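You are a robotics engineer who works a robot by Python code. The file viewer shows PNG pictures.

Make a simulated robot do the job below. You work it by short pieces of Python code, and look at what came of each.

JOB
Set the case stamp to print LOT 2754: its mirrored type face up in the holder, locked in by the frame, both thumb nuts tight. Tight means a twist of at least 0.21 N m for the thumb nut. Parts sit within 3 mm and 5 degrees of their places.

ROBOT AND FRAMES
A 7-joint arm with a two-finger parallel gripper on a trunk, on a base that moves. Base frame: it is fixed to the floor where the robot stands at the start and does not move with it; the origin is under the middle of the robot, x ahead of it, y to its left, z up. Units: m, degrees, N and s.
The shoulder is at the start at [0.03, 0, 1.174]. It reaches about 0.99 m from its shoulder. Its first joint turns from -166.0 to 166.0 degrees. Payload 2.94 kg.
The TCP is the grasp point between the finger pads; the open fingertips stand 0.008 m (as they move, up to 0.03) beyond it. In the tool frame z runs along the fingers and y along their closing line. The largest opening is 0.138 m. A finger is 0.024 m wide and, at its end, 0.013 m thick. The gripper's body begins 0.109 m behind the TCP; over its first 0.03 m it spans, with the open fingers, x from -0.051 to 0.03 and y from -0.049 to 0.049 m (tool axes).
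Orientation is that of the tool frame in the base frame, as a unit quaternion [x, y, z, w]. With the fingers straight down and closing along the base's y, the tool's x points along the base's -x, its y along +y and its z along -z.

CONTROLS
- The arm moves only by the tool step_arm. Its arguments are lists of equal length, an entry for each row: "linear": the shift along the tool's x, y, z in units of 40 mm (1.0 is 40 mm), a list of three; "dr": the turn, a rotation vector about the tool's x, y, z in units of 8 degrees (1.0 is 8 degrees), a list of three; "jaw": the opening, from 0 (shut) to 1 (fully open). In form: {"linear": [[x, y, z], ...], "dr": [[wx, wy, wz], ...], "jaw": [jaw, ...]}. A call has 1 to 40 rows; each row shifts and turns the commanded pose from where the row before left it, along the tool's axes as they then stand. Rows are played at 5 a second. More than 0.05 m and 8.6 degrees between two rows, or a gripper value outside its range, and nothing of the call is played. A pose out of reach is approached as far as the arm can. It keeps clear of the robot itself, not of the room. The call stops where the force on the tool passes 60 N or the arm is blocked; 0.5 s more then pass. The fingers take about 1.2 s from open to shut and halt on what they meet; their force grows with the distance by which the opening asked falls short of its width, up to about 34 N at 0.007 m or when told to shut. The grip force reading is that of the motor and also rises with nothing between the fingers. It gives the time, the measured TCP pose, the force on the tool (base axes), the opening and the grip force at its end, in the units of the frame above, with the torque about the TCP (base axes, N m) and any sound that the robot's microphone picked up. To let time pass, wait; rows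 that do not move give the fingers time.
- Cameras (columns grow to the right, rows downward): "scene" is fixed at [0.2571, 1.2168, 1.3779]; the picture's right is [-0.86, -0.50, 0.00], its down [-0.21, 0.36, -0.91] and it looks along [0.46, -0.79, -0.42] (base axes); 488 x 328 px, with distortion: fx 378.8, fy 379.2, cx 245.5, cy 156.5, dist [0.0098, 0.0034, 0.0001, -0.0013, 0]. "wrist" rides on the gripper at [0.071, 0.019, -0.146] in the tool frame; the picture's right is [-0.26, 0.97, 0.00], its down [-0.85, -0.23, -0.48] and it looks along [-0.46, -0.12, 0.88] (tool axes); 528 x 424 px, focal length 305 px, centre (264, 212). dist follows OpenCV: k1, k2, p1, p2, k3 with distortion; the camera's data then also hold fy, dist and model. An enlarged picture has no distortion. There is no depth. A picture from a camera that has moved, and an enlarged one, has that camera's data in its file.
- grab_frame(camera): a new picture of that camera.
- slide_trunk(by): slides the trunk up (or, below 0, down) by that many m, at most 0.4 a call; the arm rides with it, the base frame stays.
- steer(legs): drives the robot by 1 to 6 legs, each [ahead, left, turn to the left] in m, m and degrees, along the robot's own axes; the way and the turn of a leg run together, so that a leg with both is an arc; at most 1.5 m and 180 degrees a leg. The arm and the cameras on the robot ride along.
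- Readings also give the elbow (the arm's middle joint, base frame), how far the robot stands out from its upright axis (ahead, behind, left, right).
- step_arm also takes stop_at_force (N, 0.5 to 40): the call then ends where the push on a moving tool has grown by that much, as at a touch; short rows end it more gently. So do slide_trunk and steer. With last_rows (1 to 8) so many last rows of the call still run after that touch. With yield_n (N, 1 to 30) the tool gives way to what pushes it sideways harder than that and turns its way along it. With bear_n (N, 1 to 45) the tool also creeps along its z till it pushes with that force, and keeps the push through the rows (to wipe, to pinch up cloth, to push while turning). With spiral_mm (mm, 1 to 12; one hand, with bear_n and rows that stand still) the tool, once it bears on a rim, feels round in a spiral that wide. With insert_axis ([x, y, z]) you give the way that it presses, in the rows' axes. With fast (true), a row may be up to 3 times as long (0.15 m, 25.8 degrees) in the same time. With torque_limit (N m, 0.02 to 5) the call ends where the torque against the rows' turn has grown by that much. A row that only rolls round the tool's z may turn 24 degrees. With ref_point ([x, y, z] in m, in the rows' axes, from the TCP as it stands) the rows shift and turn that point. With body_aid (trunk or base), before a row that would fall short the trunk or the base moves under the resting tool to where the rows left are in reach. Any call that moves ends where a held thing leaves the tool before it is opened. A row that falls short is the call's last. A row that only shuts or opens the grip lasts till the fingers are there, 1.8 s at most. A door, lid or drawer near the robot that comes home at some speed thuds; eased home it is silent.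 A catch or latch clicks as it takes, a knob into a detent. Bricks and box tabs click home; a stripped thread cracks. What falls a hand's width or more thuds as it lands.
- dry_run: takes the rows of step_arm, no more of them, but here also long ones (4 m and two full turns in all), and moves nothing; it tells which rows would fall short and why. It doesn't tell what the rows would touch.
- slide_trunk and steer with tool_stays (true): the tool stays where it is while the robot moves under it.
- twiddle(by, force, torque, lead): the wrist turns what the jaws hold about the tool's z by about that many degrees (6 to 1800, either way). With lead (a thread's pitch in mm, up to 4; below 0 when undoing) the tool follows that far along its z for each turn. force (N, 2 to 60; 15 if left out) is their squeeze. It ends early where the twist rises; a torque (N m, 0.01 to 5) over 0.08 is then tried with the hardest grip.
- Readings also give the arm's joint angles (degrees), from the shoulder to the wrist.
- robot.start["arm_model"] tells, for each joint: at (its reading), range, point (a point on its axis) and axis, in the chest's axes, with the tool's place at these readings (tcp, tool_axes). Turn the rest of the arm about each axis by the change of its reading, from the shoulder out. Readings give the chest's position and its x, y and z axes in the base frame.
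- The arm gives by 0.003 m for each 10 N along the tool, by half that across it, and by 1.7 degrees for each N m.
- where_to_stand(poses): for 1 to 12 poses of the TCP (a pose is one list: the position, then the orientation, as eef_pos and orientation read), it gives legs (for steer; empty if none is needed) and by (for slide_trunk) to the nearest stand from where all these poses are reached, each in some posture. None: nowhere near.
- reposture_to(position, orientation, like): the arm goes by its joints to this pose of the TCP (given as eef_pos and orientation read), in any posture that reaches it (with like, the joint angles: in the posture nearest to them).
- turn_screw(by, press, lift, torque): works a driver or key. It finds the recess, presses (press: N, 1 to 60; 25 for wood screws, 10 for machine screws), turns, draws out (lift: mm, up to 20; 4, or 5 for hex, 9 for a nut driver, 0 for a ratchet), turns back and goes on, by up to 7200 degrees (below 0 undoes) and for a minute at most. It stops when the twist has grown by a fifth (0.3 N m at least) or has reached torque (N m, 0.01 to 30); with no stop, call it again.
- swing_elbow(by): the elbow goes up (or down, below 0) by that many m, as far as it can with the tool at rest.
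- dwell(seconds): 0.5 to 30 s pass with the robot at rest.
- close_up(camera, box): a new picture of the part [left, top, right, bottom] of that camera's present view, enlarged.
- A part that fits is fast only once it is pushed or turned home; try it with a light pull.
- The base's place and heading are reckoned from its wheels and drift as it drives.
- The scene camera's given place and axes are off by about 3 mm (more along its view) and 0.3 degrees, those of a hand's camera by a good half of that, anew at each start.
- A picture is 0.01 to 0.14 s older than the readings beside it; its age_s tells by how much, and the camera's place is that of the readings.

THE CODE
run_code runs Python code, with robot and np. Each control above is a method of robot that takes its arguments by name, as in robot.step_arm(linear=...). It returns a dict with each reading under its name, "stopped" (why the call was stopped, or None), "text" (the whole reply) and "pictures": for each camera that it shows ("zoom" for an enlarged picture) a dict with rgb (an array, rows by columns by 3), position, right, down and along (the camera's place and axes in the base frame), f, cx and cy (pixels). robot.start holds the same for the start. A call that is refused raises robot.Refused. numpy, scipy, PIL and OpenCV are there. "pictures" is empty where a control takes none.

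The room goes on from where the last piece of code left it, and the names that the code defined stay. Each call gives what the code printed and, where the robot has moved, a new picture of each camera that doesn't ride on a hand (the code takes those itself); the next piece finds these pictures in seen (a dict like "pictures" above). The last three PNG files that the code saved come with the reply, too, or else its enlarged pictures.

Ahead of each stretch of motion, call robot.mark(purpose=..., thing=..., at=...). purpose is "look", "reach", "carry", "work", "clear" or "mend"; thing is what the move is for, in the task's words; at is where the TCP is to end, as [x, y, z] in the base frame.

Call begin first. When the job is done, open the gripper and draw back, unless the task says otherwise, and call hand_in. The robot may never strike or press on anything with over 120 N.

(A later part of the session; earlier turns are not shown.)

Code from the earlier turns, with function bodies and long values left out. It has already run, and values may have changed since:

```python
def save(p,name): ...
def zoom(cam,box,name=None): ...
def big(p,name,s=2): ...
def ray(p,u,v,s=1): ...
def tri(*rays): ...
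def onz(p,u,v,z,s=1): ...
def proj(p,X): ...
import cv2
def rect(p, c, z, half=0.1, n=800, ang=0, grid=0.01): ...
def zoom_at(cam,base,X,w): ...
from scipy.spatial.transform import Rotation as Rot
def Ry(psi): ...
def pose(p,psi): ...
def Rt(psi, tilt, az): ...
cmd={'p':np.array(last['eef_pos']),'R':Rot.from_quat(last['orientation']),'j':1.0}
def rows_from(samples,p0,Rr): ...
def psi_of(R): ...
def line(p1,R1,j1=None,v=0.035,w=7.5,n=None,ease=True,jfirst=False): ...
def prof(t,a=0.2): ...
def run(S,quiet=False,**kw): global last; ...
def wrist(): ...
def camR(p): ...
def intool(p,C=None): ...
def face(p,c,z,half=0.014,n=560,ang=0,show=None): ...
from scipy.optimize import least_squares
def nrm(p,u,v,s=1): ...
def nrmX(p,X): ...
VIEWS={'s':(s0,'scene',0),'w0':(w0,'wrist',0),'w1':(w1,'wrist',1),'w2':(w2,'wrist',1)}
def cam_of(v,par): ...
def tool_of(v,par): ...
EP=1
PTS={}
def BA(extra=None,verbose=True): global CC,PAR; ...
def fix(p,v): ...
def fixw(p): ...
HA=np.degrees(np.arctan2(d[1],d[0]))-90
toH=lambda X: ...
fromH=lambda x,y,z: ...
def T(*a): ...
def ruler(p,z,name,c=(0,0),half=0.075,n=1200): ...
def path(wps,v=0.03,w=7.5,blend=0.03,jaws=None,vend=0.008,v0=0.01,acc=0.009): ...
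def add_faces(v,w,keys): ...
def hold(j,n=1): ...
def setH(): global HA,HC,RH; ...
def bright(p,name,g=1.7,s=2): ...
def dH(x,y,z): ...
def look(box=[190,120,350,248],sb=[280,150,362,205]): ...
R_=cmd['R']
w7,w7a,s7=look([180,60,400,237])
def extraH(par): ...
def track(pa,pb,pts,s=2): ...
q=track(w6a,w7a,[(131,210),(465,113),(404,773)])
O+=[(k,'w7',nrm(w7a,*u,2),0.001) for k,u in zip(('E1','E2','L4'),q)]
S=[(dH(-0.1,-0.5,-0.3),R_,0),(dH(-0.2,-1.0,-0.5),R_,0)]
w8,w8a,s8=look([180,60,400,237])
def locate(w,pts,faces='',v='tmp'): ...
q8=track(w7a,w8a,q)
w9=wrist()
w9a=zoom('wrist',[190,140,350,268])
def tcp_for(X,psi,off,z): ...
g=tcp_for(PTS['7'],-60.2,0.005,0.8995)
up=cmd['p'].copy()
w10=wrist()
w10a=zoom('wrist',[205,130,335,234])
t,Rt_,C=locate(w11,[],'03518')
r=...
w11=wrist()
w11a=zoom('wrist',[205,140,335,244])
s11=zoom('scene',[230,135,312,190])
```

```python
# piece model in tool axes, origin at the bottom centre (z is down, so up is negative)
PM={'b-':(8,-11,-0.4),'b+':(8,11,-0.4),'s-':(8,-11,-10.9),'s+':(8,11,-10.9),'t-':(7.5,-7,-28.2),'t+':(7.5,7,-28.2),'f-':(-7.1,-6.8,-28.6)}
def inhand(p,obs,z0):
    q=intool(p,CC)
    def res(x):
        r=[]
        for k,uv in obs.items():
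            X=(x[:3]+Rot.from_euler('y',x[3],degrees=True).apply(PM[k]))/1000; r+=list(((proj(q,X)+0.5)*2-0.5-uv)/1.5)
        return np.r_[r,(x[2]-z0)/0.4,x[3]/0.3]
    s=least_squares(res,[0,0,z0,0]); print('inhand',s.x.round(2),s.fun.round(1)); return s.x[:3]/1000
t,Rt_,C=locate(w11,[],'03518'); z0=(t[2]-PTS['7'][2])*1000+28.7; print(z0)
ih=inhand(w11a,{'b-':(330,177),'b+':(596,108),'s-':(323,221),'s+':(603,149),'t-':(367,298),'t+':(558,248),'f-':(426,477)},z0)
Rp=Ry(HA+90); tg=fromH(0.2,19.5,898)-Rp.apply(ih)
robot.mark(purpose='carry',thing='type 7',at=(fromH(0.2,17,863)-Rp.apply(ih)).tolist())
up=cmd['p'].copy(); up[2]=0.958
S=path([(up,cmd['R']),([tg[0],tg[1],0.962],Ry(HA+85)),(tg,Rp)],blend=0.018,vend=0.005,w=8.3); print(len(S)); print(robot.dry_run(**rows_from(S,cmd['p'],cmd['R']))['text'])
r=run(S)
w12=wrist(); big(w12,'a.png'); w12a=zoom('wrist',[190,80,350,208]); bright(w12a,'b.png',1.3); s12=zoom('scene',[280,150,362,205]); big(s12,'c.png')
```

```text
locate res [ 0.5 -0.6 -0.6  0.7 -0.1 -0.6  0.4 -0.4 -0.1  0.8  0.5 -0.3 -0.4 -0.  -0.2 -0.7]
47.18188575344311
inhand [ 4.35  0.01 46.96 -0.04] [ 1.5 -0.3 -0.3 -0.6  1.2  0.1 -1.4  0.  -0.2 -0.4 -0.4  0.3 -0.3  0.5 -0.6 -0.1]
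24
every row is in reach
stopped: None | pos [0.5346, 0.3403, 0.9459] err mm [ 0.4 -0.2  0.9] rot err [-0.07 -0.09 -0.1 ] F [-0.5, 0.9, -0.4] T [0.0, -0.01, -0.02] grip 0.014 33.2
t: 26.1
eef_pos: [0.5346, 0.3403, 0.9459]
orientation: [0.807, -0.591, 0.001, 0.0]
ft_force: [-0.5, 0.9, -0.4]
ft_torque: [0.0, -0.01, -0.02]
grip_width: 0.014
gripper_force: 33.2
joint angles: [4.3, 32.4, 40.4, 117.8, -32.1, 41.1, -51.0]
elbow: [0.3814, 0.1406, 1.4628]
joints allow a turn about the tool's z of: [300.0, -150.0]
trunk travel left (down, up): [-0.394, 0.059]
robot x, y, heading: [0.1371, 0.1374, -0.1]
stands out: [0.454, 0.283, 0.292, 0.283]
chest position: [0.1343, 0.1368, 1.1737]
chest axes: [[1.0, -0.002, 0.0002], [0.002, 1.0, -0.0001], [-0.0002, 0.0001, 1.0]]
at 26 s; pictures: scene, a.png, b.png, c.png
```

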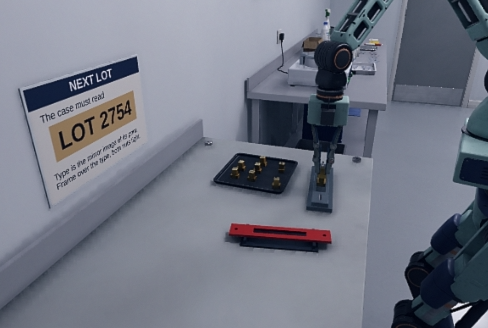

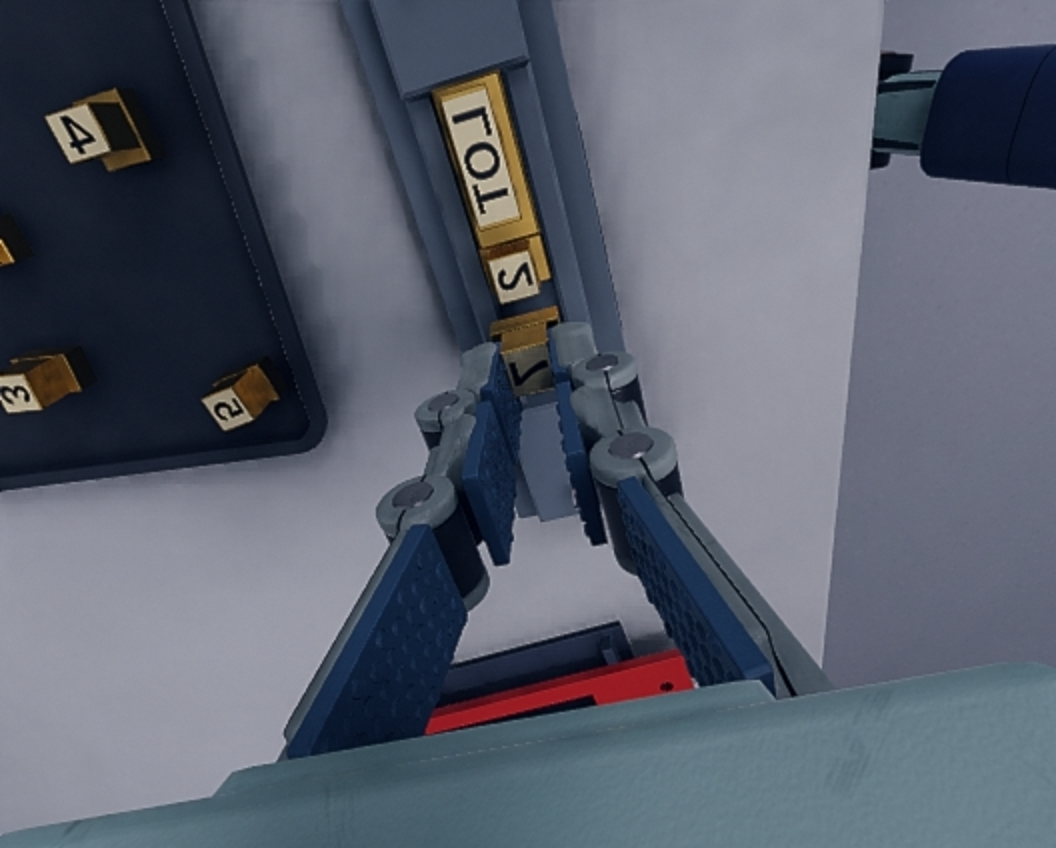

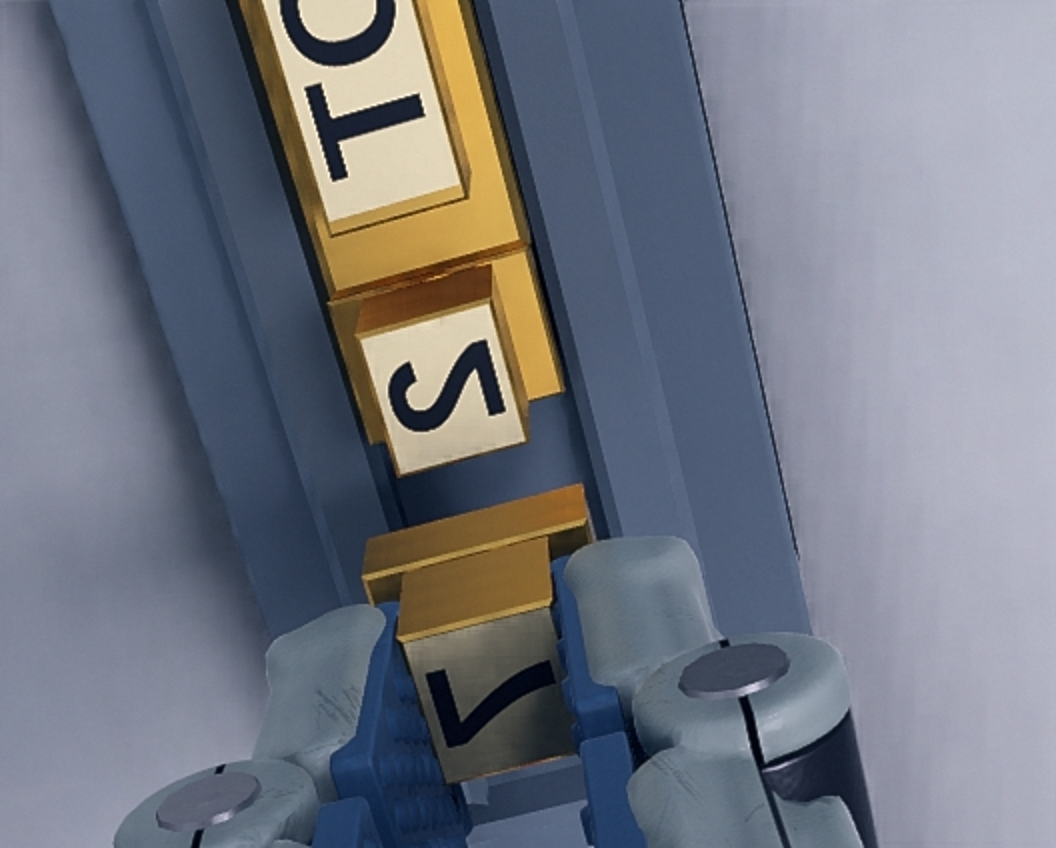

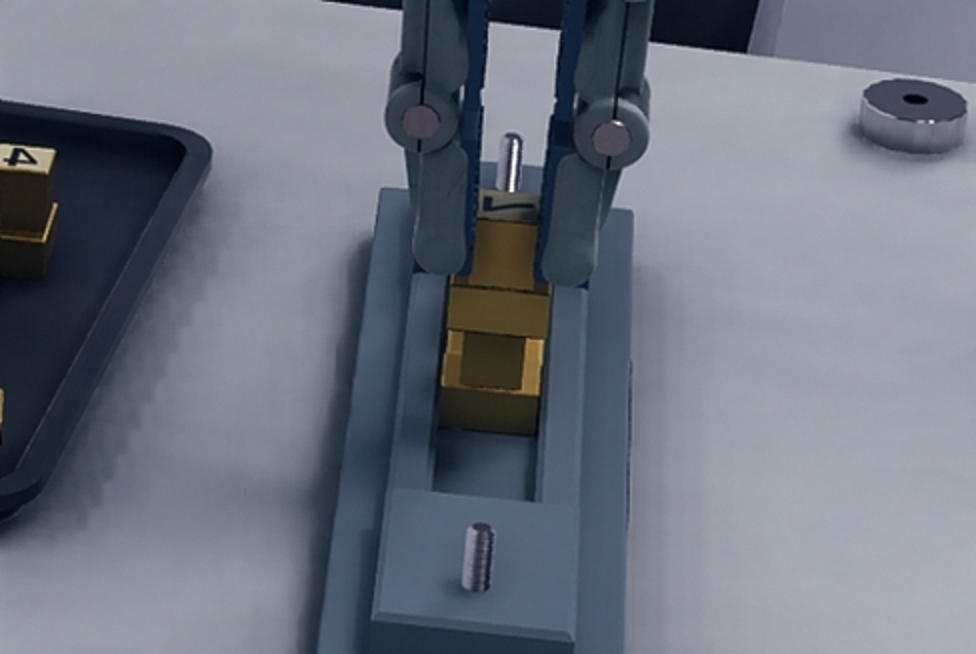

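```python
def lotface(w):
    X=fromH(0,-35.6,891.8); zf=fixw(zoom_at('wrist',fixw(w),X,130)); im,bk=rect(zf,X,X[2],half=0.025,n=1000,ang=HA)
    b=cv2.GaussianBlur(im.min(2).astype(np.float32),(0,0),1.5); hi=np.percentile(b[420:580,250:750],75); m=(b>0.75*hi).astype(np.uint8)
    cs,_=cv2.findContours(m,cv2.RETR_EXTERNAL,cv2.CHAIN_APPROX_NONE); c0=max(cs,key=cv2.contourArea); M=cv2.moments(c0); rr=cv2.minAreaRect(c0)
    Xc=bk(M['m10']/M['m00'],M['m01']/M['m00']); print('lot',toH(Xc),np.array(rr[1])*0.05,rr[2]); return nrmX(zf,Xc)
PTS['h2']=fromH(0,1,891.8); PTS['LC']=fromH(0,-35.6,891.8)
add_faces('w12',w12,['5','4','h2']); O.append(('LC','w12',lotface(w12),0.0005))
O+=[('L3','w12',nrm(w12a,329,235,2),0.001),('L4','w12',nrm(w12a,467,198,2),0.001)]
VIEWS['w9']=(w9,'wrist',1); zf=fixw(w9a); f=face(zf,PTS['h2'],0.8918); print(f[:3]); O.append(('h2','w9',nrmX(zf,f[0]),0.001))
O+=[(k,'w9',nrm(w9a,*u,2),0.001) for k,u in dict(L1=(579,833),L2=(711,803),L3=(620,484),L4=(477,517)).items()]
def extraH(par):
    r=[]
    for k in ('E1','E2'): r.append((par['p'+k][2]-(par['pL1'][2]-0.0195))/0.0005)
    Lm=np.mean([par['pL%d'%i] for i in (1,2,3,4)],0); r+=list((par['pLC']-Lm)/0.0002); r.append((par['ph2'][2]-par['pLC'][2])/0.0001)
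    return r
BA(extraH,verbose=False); setH(); print(toH(PTS['h2']),toH(PTS['LC']))
t,Rt_=tool_of('w12',PAR)
ih=inhand(w12a,{'b-':(367,539),'b+':(583,483),'s-':(362,575),'s+':(588,517),'t-':(397,638),'t+':(553,597),'f-':(446,783)},47.0)
print('tool',toH(t),np.degrees((Rt_*Rp.inv()).as_rotvec()),'piece bottom',toH(t+Rt_.apply(ih)))
save(w12,'a.png')
```

```text
5 [0.2 0.7 0. ] 24.2 [14.  13.1 14.  13.1] True
4 [0.2 0.6 0. ] 16.3 [13. 14. 13. 14.] True
h2 [0.5 1.  0. ] 17.7 [14.  13.1 14.  13. ] True
lot [  0.4 -34.9 891.8] [36.1 13.1] 0.0
(array([0.5389, 0.3238, 0.8918]), np.float64(13.21376749697498), array([20.0842, 48.6224, 25.8028, 13.0385]))
cost 94.39736974432718 321 155
m [-1.1 -1.2 -0.9  1.3 -2.7  0.5] +- [0.3 1.  1.7 1.1 1.3 1.6]
f [12.3 28.5] +- [0.3 2. ]
vs [-0.4  0.4 -1.3  4.3 -0.8 -1.1] +- [2.2 2.  2.5 1.9 1.3 2.2]
vw0 [ 0.   0.   0.2  0.5 -0.4  0.1] +- [0.5 0.5 0.5 1.5 1.2 1.6]
vw1 [ 0.1 -0.1  0.1 -0.5 -1.   1.5] +- [0.4 0.5 0.5 1.2 1.1 1. ]
vw2 [-0.7 -0.1 -0.3  0.1 -1.  -0.9] +- [0.4 0.4 0.4 1.4 1.3 1. ]
vw3 [ 0.5  0.2  0.5  0.6  0.2 -0.7] +- [0.4 0.4 0.4 1.5 1.5 1.2]
vw5 [ 0.4  0.3 -0.7 -0.4  0.6  0.5] +- [0.3 0.3 0.3 1.2 1.3 0.9]
vw6 [-0.5 -0.6  0.4 -0.7  1.6  0.1] +- [0.4 0.4 0.3 1.4 1.5 1. ]
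vw7 [-0.1  0.7 -0.   0.9 -0.2 -0.2] +- [0.3 0.4 0.3 1.4 1.4 1. ]
vw12 [-0.1 -0.2  0.2 -0.5  0.5 -0.1] +- [0.4 0.4 0.4 1.5 1.5 1.1]
vw9 [ 0.3 -0.3 -0.5  0.5 -0.5 -0.5] +- [0.4 0.4 0.5 1.5 1.6 1.7]
o0 [ 3.2  1.7 -0.5] +- [1.2 1.4 1.9]
H [0.5413 0.3179 0.    ] 17.652503021423897 0.8915657444072306 [0.8215 0.272  0.8817]
[  0.3   1.6 891.4] [ -0.  -35.4 891.5]
inhand [ 4.57  0.12 46.95  0.03] [ 1.3 -0.   0.  -0.4  0.6  0.2 -0.4 -0.3  0.  -0.4 -0.6  0.3 -0.7  0.6 -0.1  0.1]
tool [  0.2  24.5 945.9] [-0.2221  0.0588 -0.0901] piece bottom [ -0.   19.8 899. ]
at 26 s; pictures: a.png
```

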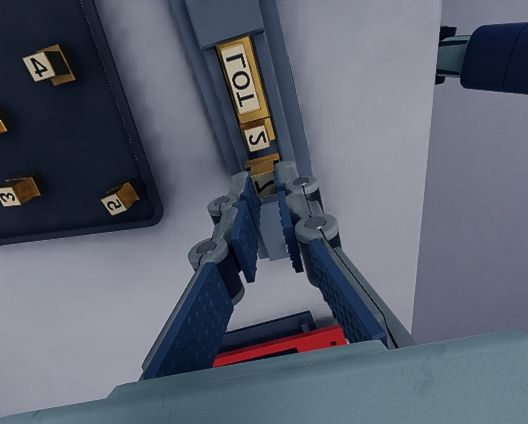

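```python
O=[o for o in O if (o[0],o[1])!=('h2','w9')]
O.append(('h2','w9',nrm(w9a,502,335,2),0.001))
BA(extraH,verbose=False); setH(); print(toH(PTS['h2']),toH(PTS['LC']))
t,Rt_=tool_of('w12',PAR); pb=toH(t+Rt_.apply(ih)); print(pb)
def lower(pb,xt,yt,zt=863.6):
    dz=zt-pb[2]; R_=cmd['R']; zs=[]; z=0
    while z>dz+1e-6:
        h=pb[2]+z; st=5 if h>879 else 3 if h>872 else 2.2; z=max(z-st,dz); zs.append(z)
    return [(dH((xt-pb[0])*min(1,(i+1)/2),(yt-pb[1])*min(1,(i+1)/2),z),R_,0) for i,z in enumerate(zs)]
r=run(lower(pb,0.1,19.4),quiet=True,stop_at_force=4)
w13=wrist(); t,Rt_,C=locate(w13,[(PTS['LC'],lotface(w13),0.0005)],['5','4','h2']); pb=toH(t+Rt_.apply(ih)); print(pb)
w13a=zoom('wrist',[190,100,350,228]); bright(w13a,'a.png',1.3); s13=zoom('scene',[280,150,362,205]); big(s13,'b.png')
```

```text
cost 33.287124348868666 321 155
m [-1.2 -1.3 -1.   0.9 -2.6  0.1] +- [0.3 1.  1.7 1.1 1.3 1.5]
f [12.3 28.5] +- [0.3 2. ]
vs [-0.6  0.6 -1.4  4.  -0.7 -0.9] +- [2.2 2.  2.5 1.9 1.3 2.2]
vw0 [ 0.   0.   0.1  0.5 -0.2  0. ] +- [0.5 0.5 0.5 1.5 1.2 1.6]
vw1 [ 0.1 -0.1  0.1 -0.5 -0.7  1.5] +- [0.4 0.5 0.5 1.2 1.1 1. ]
vw2 [-0.7 -0.1 -0.3  0.  -1.2 -1.1] +- [0.4 0.4 0.4 1.4 1.3 1. ]
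vw3 [ 0.6  0.2  0.5  0.5  0.1 -0.8] +- [0.4 0.4 0.3 1.5 1.5 1.2]
vw5 [ 0.4  0.2 -0.7 -0.4  0.5  0.4] +- [0.3 0.3 0.3 1.2 1.3 0.9]
vw6 [-0.5 -0.7  0.4 -0.7  1.6 -0. ] +- [0.3 0.4 0.3 1.4 1.5 1. ]
vw7 [-0.   0.6 -0.   0.9 -0.2 -0.3] +- [0.3 0.4 0.3 1.4 1.4 1. ]
vw12 [-0.1 -0.2 -0.  -0.6  0.2  0.2] +- [0.4 0.4 0.4 1.5 1.5 1.1]
vw9 [ 0.2  0.  -0.1  0.3 -0.4 -0.1] +- [0.3 0.4 0.4 1.5 1.6 1.6]
o0 [ 3.2  1.6 -0.5] +- [1.2 1.4 1.9]
H [0.5412 0.3179 0.    ] 17.66316881423164 0.8916634722628402 [0.8216 0.272  0.8817]
[  0.4   1.2 891.9] [  0.  -35.5 891.9]
[  0.1  19.7 898.7]
stopped: None | pos [0.5355, 0.3407, 0.9111] err mm [1.2 0.5 1.2] rot err [-0.16 -0.02 -0.17] F [-1.7, -0.9, 0.1] T [-0.01, 0.04, -0.04] grip 0.014 33.6
lot [  0.3 -35.1 891.8] [35.95 13.05] -0.0
skip 4
locate res [-0.2 -0.2 -0.   0.1  0.3 -0.  -0.2 -0.8  0.4 -0.2 -0.   0.3]
[  0.3  18.8 863.5]
at 29 s; pictures: scene, a.png, b.png
```

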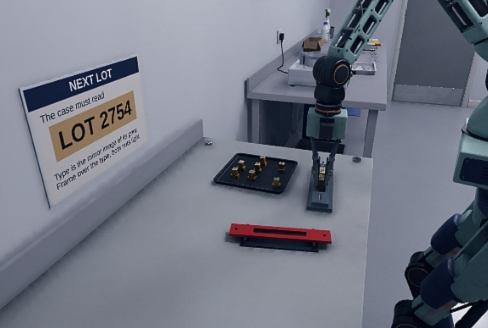

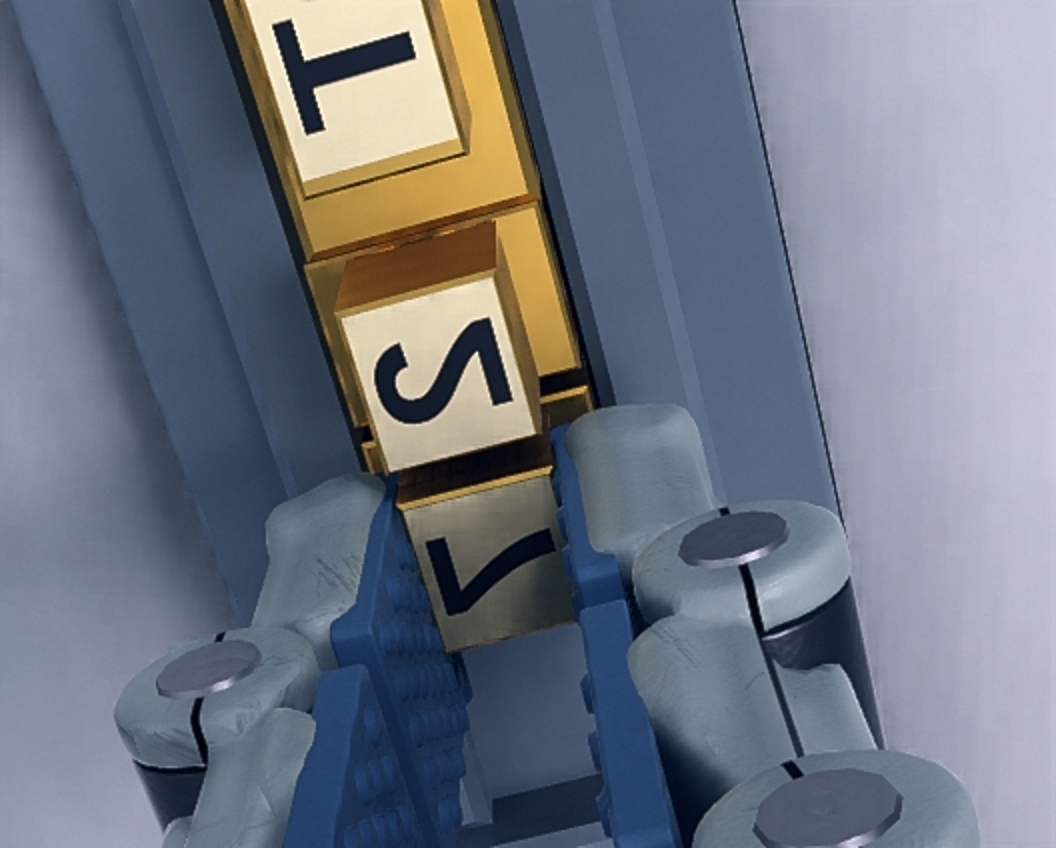

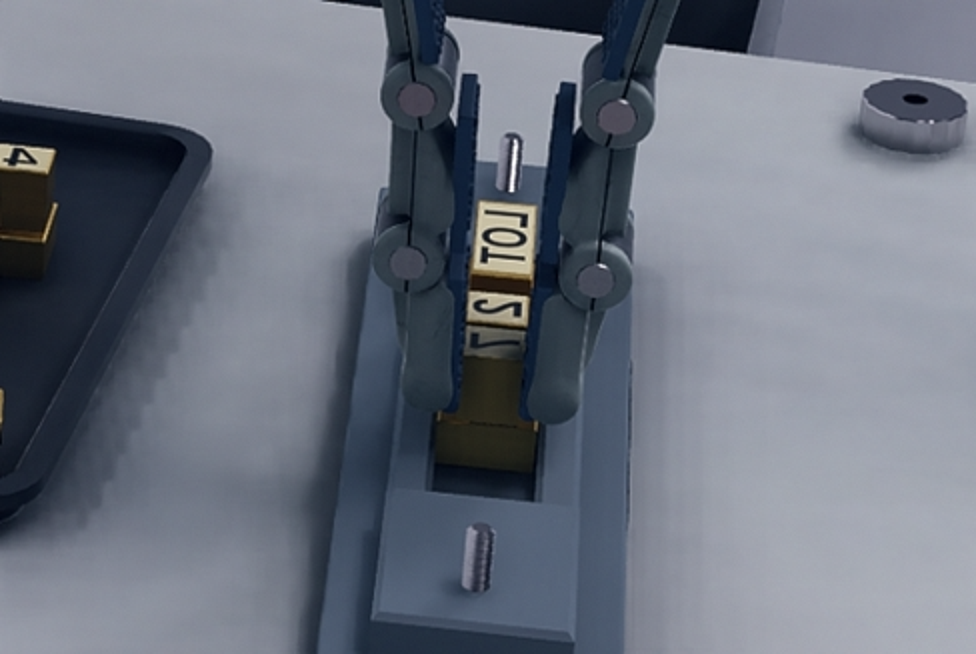

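```python
R_=cmd['R']
r=run([(dH(-0.3,-1.2,-0.1),R_,0),(dH(-0.5,-2.2,-0.2),R_,0),(dH(-0.5,-2.9,-0.3),R_,0),(dH(-0.5,-3.3,-0.3),R_,0)],quiet=True,stop_at_force=5)
w14=wrist(); t,Rt_,C=locate(w14,[(PTS['LC'],lotface(w14),0.0005)],['5','h2']); pb=toH(t+Rt_.apply(ih)); print(pb)
w14a=zoom('wrist',[190,100,350,228]); bright(w14a,'a.png',1.3)
```

```text
stopped: None | pos [0.535, 0.3388, 0.9118] err mm [0.1 1.9 2.2] rot err [ 0.09 -0.07 -0.17] F [-1.3, 3.2, -1.0] T [0.12, 0.02, 0.03] grip 0.014 34.0
lot [  0.3 -35.8 891.8] [13.05 36.  ] 90.0
locate res [ 0.   0.2 -0.5 -1.3  0.5  0.9 -0.3  0.6 -0.2 -0.3  0.6 -2.1]
[  0.3  17.3 863.5]
at 30 s; pictures: scene, a.png
```

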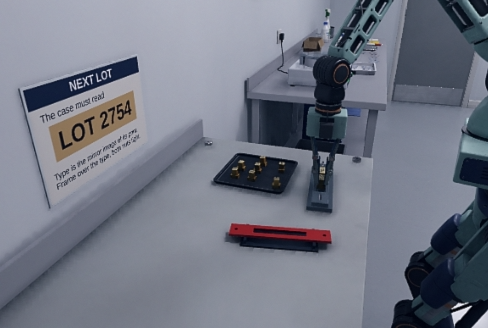

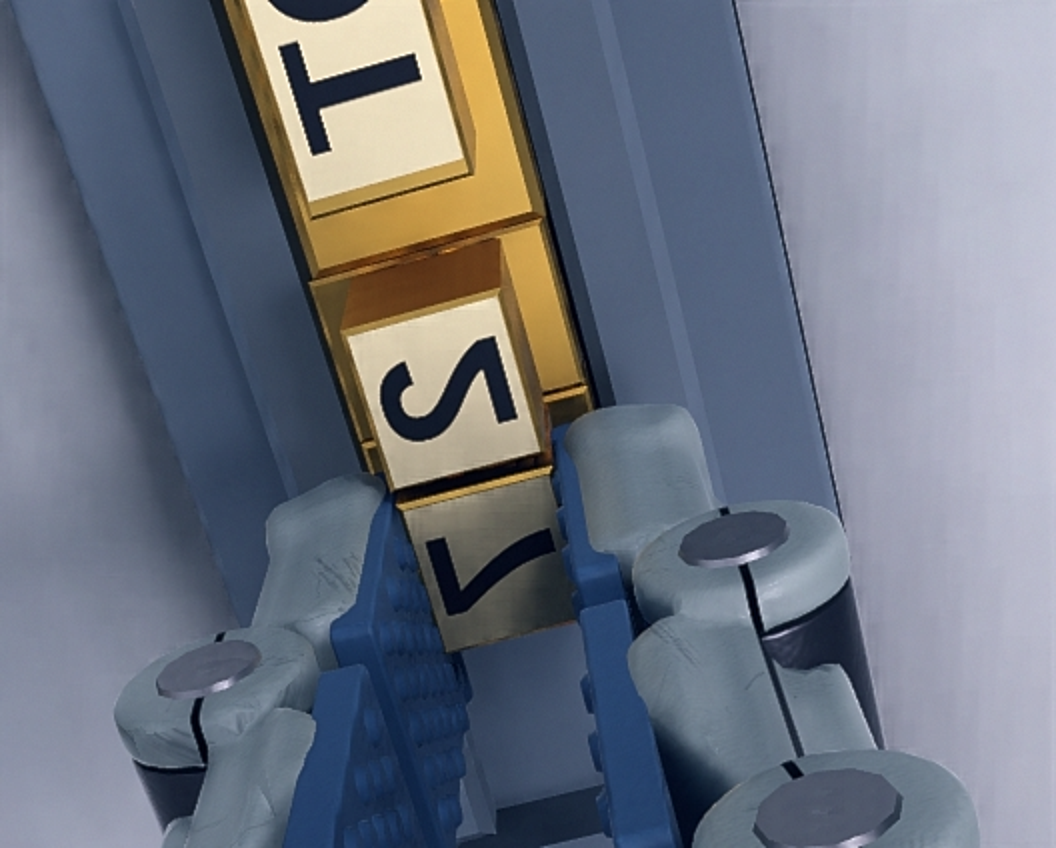

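```python
robot.mark(purpose='clear',thing='type 7',at=dH(0,0,25).tolist())
r=run(hold(0.175),quiet=True)
w15=wrist(); w15a=zoom('wrist',[190,100,350,228]); bright(w15a,'b.png',1.3)
PS=114.2; g=tcp_for(PTS['5'],PS,-0.005,0.8995); print(g)
robot.mark(purpose='reach',thing='type 5',at=g.tolist())
up=cmd['p'].copy(); up[2]=0.948
r=run(path([(up,cmd['R']),([g[0],g[1],0.945],Ry(PS)),([g[0],g[1],0.917],Ry(PS))],blend=0.015,vend=0.005),quiet=True)
w16=wrist(); big(w16,'a.png')
t,Rt_,C=locate(w16,[],'504318')
print('piece in tool',(Rt_.inv().apply(PTS['5']-t)*1000).round(1),psi_of(Rt_),'need',((g-t)*1000).round(1))
```

```text
stopped: None | pos [0.5364, 0.3365, 0.9112] err mm [ 1.5 -0.4  1.6] rot err [ 0.19 -0.14 -0.17] F [-0.1, -1.0, -0.4] T [0.01, -0.01, 0.0] grip 0.0241 0.1
[0.6527 0.3729 0.8995]
stopped: None | pos [0.6532, 0.3735, 0.9192] err mm [0.5 0.6 2.2] rot err [-0.   -0.    0.04] F [0.1, 0.3, -0.2] T [-0.03, -0.01, 0.02] grip 0.0241 0.0
skip 5 [14.2652 11.4416 14.3369 13.4314]
skip 4 [ 9.796  14.1465  7.8657 14.0464]
locate res [-0.5  0.2  0.1  0.1  0.   0.   0.4 -0.5  0.3 -0.5 -1.1 -0.6  0.3  0.1]
piece in tool [-5.2  0.1 35.5] 114.2516238948634 need [ -0.2   0.1 -17.7]
at 32 s; pictures: scene, b.png, a.png
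```

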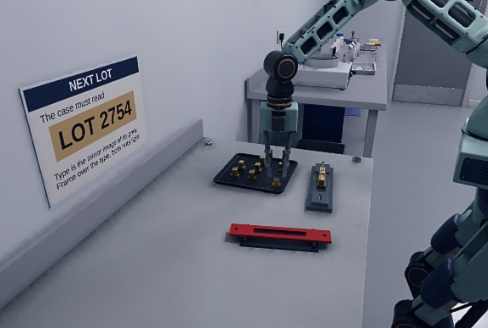

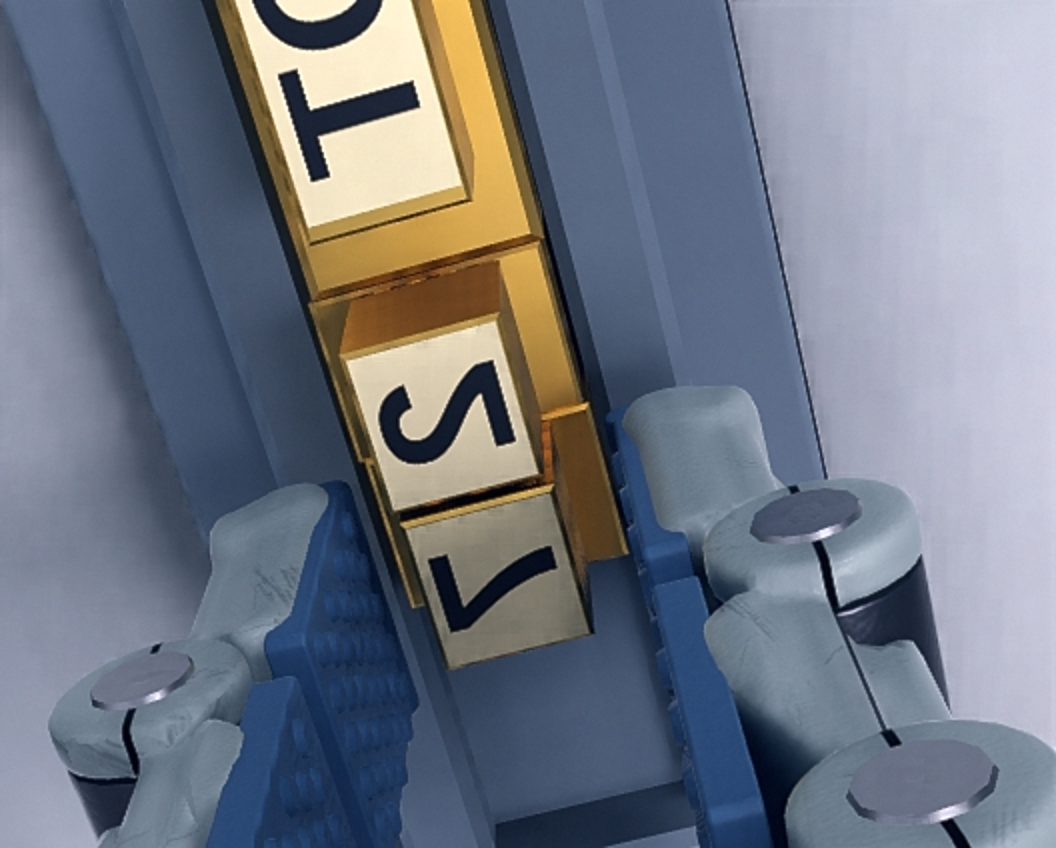

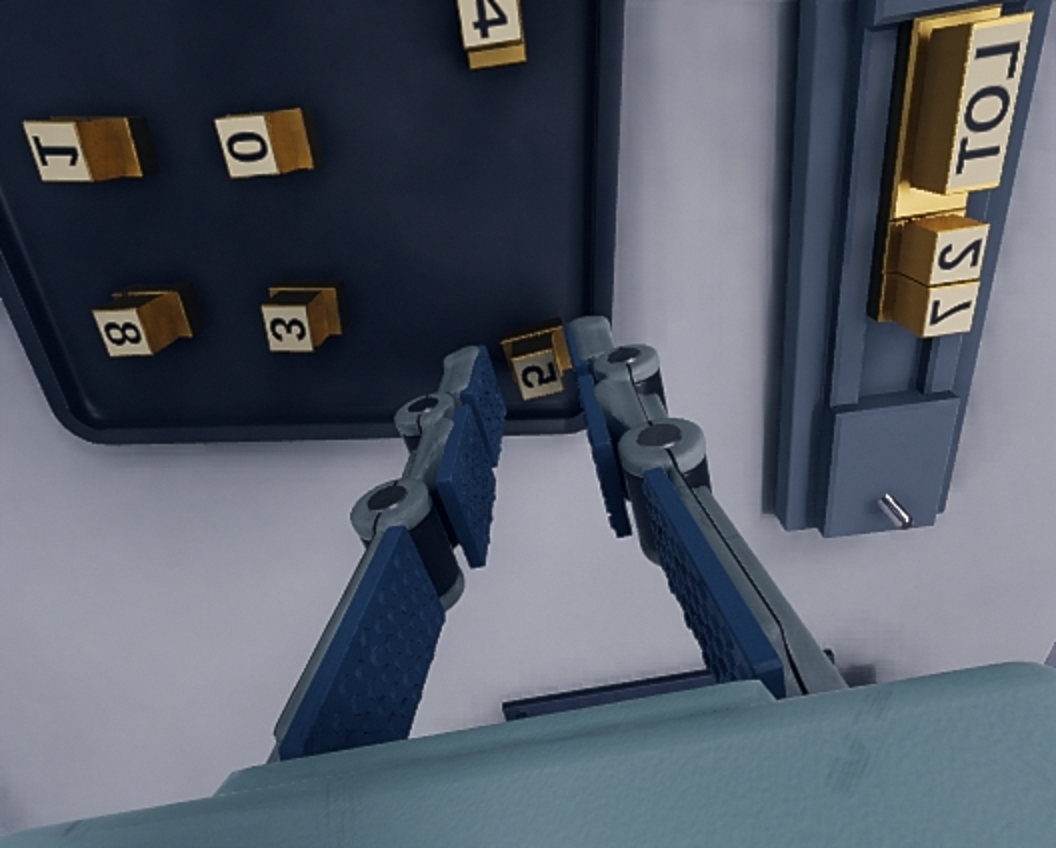

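```python
w16h={**zoom('wrist',[380,90,528,209]),**C}; bright(w16h,'b.png',1.4)
f=face(w16h,fromH(0,17.2,891.8),0.8918,half=0.0085); print('7',toH(f[0]),f[1:3]); f=face(w16h,PTS['h2'],0.8918,half=0.0085); print('2',toH(f[0]),f[1:3])
r=run(path([(cmd['p']+(g-t),cmd['R'])],v=0.008,vend=0.004,v0=0.005),quiet=True,stop_at_force=3)
if r['stopped'] is None: r=run(hold(0.0),quiet=True)
w17=wrist(); t,Rt_,C=locate(w17,[],'0318'); print('piece in tool',(Rt_.inv().apply(PTS['5']-t)*1000).round(1))
w17a=zoom('wrist',[205,140,335,244]); bright(w17a,'a.png',1.8)
```

```text
7 [  0.7  16.6 891.8] (np.float64(17.52143234818898), array([14.1592, 13.1342, 14.1241, 13.1263]))
2 [  1.2   0.7 891.8] (np.float64(17.620962940643242), array([14.1465, 13.1511, 14.1353, 13.1665]))
stopped: None | pos [0.6533, 0.3734, 0.9001] err mm [0.9 0.4 0.8] rot err [0.06 0.1  0.04] F [0.7, 0.0, 0.0] T [0.02, 0.01, 0.03] grip 0.0241 0.1
stopped: None | pos [0.6535, 0.3732, 0.9] err mm [1.1 0.2 0.7] rot err [0.06 0.1  0.04] F [0.4, -0.3, -0.6] T [-0.02, 0.02, -0.02] grip 0.0139 34.2
skip 1 [15.15    5.5345 14.0099 11.2608]
locate res [-0.2  0.1  0.2  0.2 -0.  -0.6  0.8 -1.8 -0.7 -0.9 -0.  -0.6]
piece in tool [-5.1  0.5 17.2]
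at 34 s; pictures: scene, b.png, a.png
```

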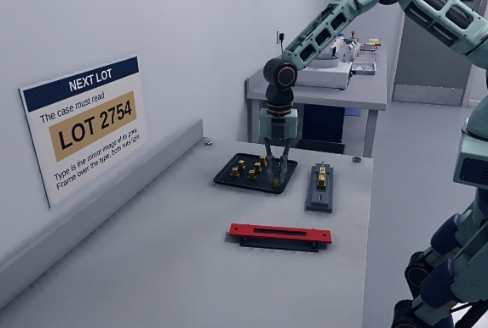

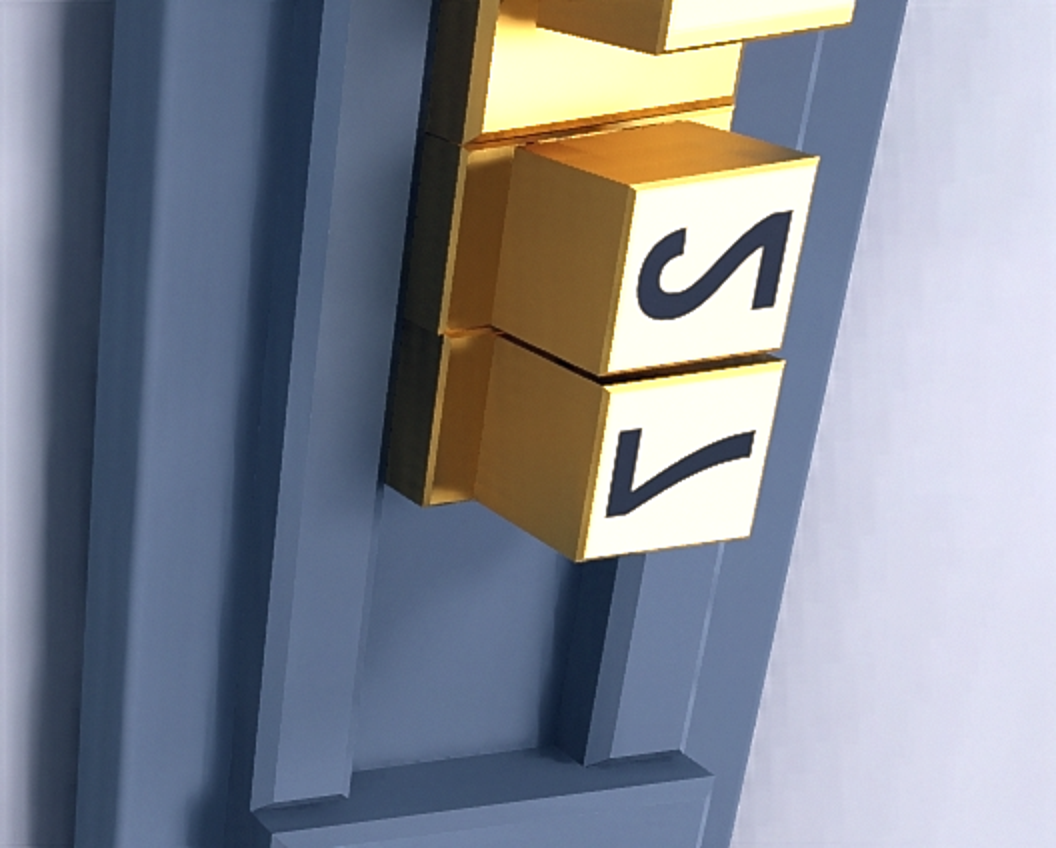

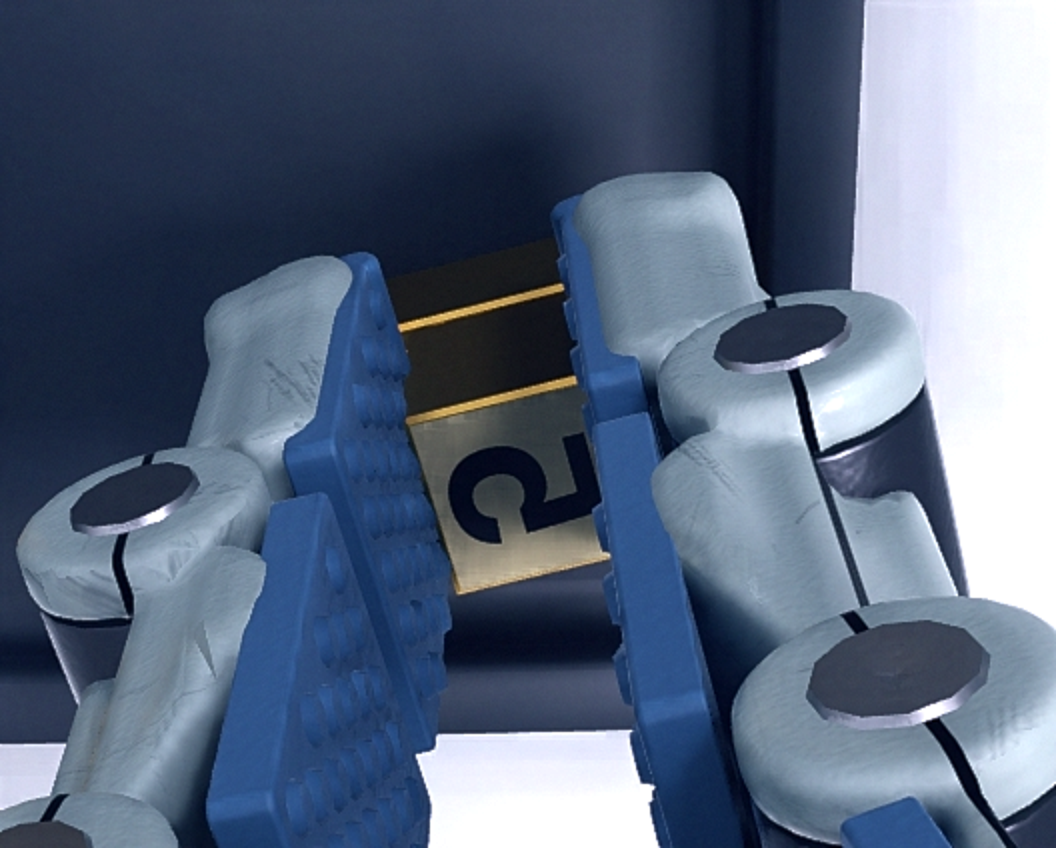

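```python
ih=inhand(w17a,{'t-':(405,420),'f-':(458,596)},46.3)
Rp=Ry(HA-90); tg=fromH(0.1,35.5,898)-Rp.apply(ih)
robot.mark(purpose='carry',thing='type 5',at=(fromH(0.2,33,863)-Rp.apply(ih)).tolist())
up=cmd['p'].copy(); up[2]=0.955; mid=(up+tg)/2; mid[2]=0.962
S=path([(up,cmd['R']),(mid,Ry(22)),([tg[0],tg[1],0.960],Ry(HA-84)),(tg,Rp)],blend=0.018,vend=0.005,w=8.3); print(len(S)); print(robot.dry_run(**rows_from(S,cmd['p'],cmd['R']))['text'])
r=run(S)
w18=wrist(); big(w18,'a.png'); w18a=zoom('wrist',[170,40,370,200]); bright(w18a,'b.png',1.5); s18=zoom('scene',[280,150,362,205]); big(s18,'c.png')
```

```text
inhand [-5.19  0.02 46.22 -0.1 ] [-1.1  1.1  1.2 -1.2 -0.2 -0.3]
26
every row is in reach
stopped: None | pos [0.5289, 0.3564, 0.9453] err mm [-0.1 -0.3  1.1] rot err [-0.14 -0.18 -0.1 ] F [0.3, 0.1, -0.3] T [-0.02, -0.03, 0.0] grip 0.0139 33.9
t: 40.0
eef_pos: [0.5289, 0.3564, 0.9453]
orientation: [0.591, 0.807, 0.0, 0.002]
ft_force: [0.3, 0.1, -0.3]
ft_torque: [-0.02, -0.03, 0.0]
grip_width: 0.0139
gripper_force: 33.9
joint angles: [-33.8, 26.8, -3.2, 117.4, 2.2, 35.8, 101.6]
elbow: [0.3254, 0.2425, 1.4802]
joints allow a turn about the tool's z of: [120.0, -330.0]
trunk travel left (down, up): [-0.394, 0.059]
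robot x, y, heading: [0.1371, 0.1374, -0.1]
stands out: [0.449, 0.283, 0.318, 0.283]
chest position: [0.1337, 0.1367, 1.1744]
chest axes: [[1.0, -0.002, 0.0], [0.002, 1.0, -0.0001], [0.0, 0.0001, 1.0]]
at 40 s; pictures: scene, a.png, b.png, c.png
```

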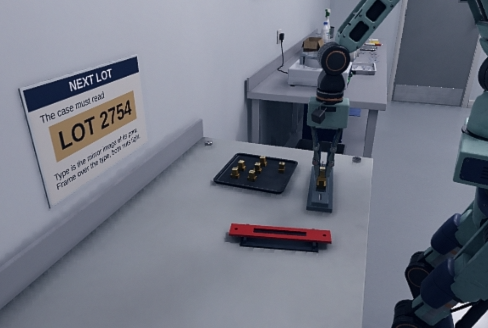

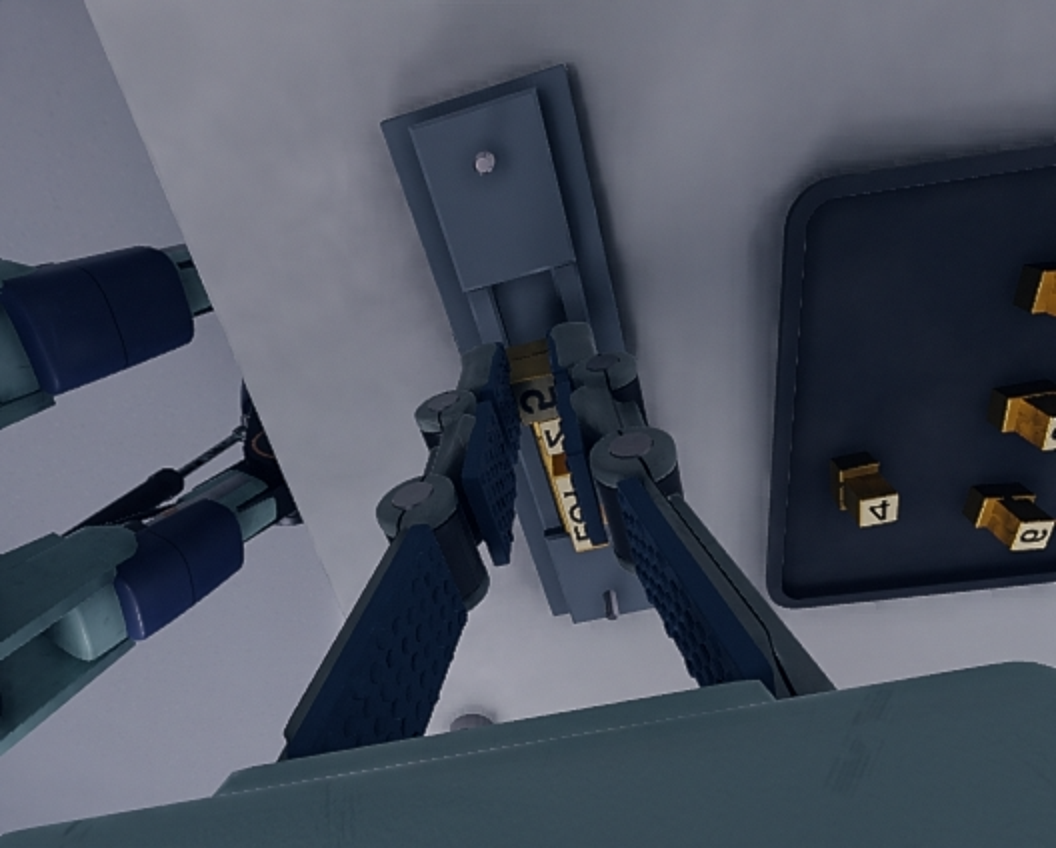

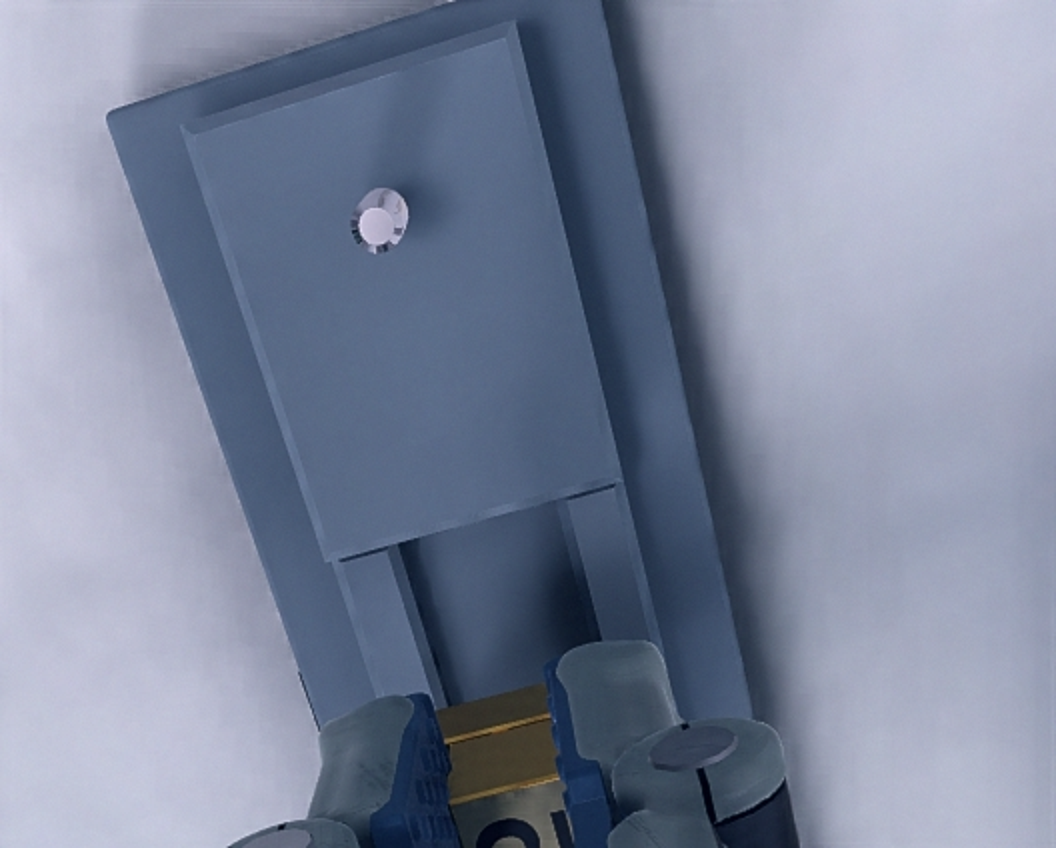

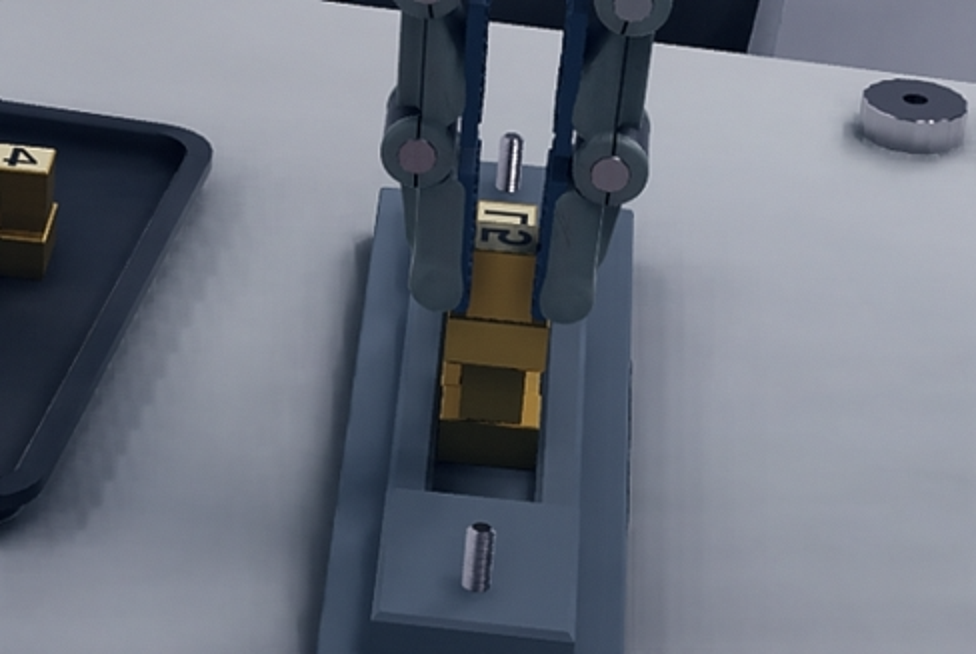

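```python
t,Rt_,C=locate(w18,[(PTS[k],nrm(w18a,*u,2),0.001) for k,u in dict(SL=(375,226),E1=(325,561),E2=(622,478)).items()]+[(PTS['SR'],nrm(w18,612,616,2),0.002)],['4']); pb=toH(t+Rt_.apply(ih)); print(pb,np.degrees((Rt_*Rp.inv()).as_rotvec()))
assert abs(pb[0])<1.5 and abs(pb[1]-35.5)<1.5
r=run(lower(pb,-0.1,35.4),quiet=True,stop_at_force=4)
w19=wrist(); w19a=zoom('wrist',[170,40,370,200]); bright(w19a,'a.png',1.5); w19b=zoom('wrist',[215,160,335,256]); bright(w19b,'b.png',1.3); s19=zoom('scene',[280,150,362,205]); big(s19,'c.png')
```

```text
locate res [ 0.4 -0.5 -0.4 -0.5 -0.   0.7  0.7  1.3 -0.1 -0.1  0.5  0.5  0.5 -0.1 -0.1 -0. ]
[  0.2  34.  898. ] [-0.0697 -0.2261 -0.0985]
Traceback (most recent call last):
  File "code37", line 3, in <module>
    assert abs(pb[0])<1.5 and abs(pb[1]-35.5)<1.5
           ^^^^^^^^^^^^^^^^^^^^^^^^^^^^^^^^^^^^^^
AssertionError
at 40 s; pictures: 198_zoom.png
```

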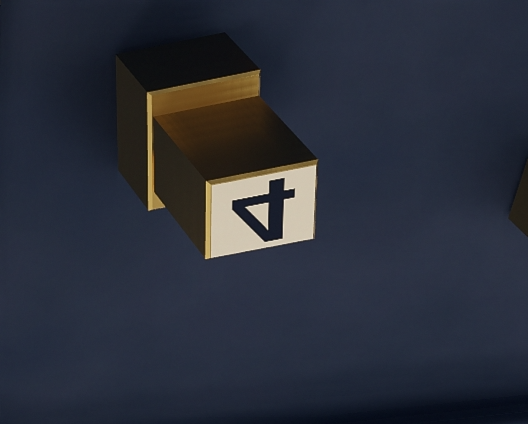

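```python
r=run(lower(pb,-0.1,35.2),quiet=True,stop_at_force=4)
w19=wrist(); w19a=zoom('wrist',[170,40,370,200]); bright(w19a,'a.png',1.5); w19b=zoom('wrist',[215,160,335,256]); bright(w19b,'b.png',1.3); s19=zoom('scene',[280,150,362,205]); big(s19,'c.png')
```

```text
stopped: None | pos [0.529, 0.3565, 0.9101] err mm [ 0.7 -1.2  0.3] rot err [-0.14 -0.19 -0.  ] F [-0.2, 0.5, -1.0] T [0.02, 0.0, 0.0] grip 0.0139 33.5
at 42 s; pictures: scene, a.png, b.png, c.png
```

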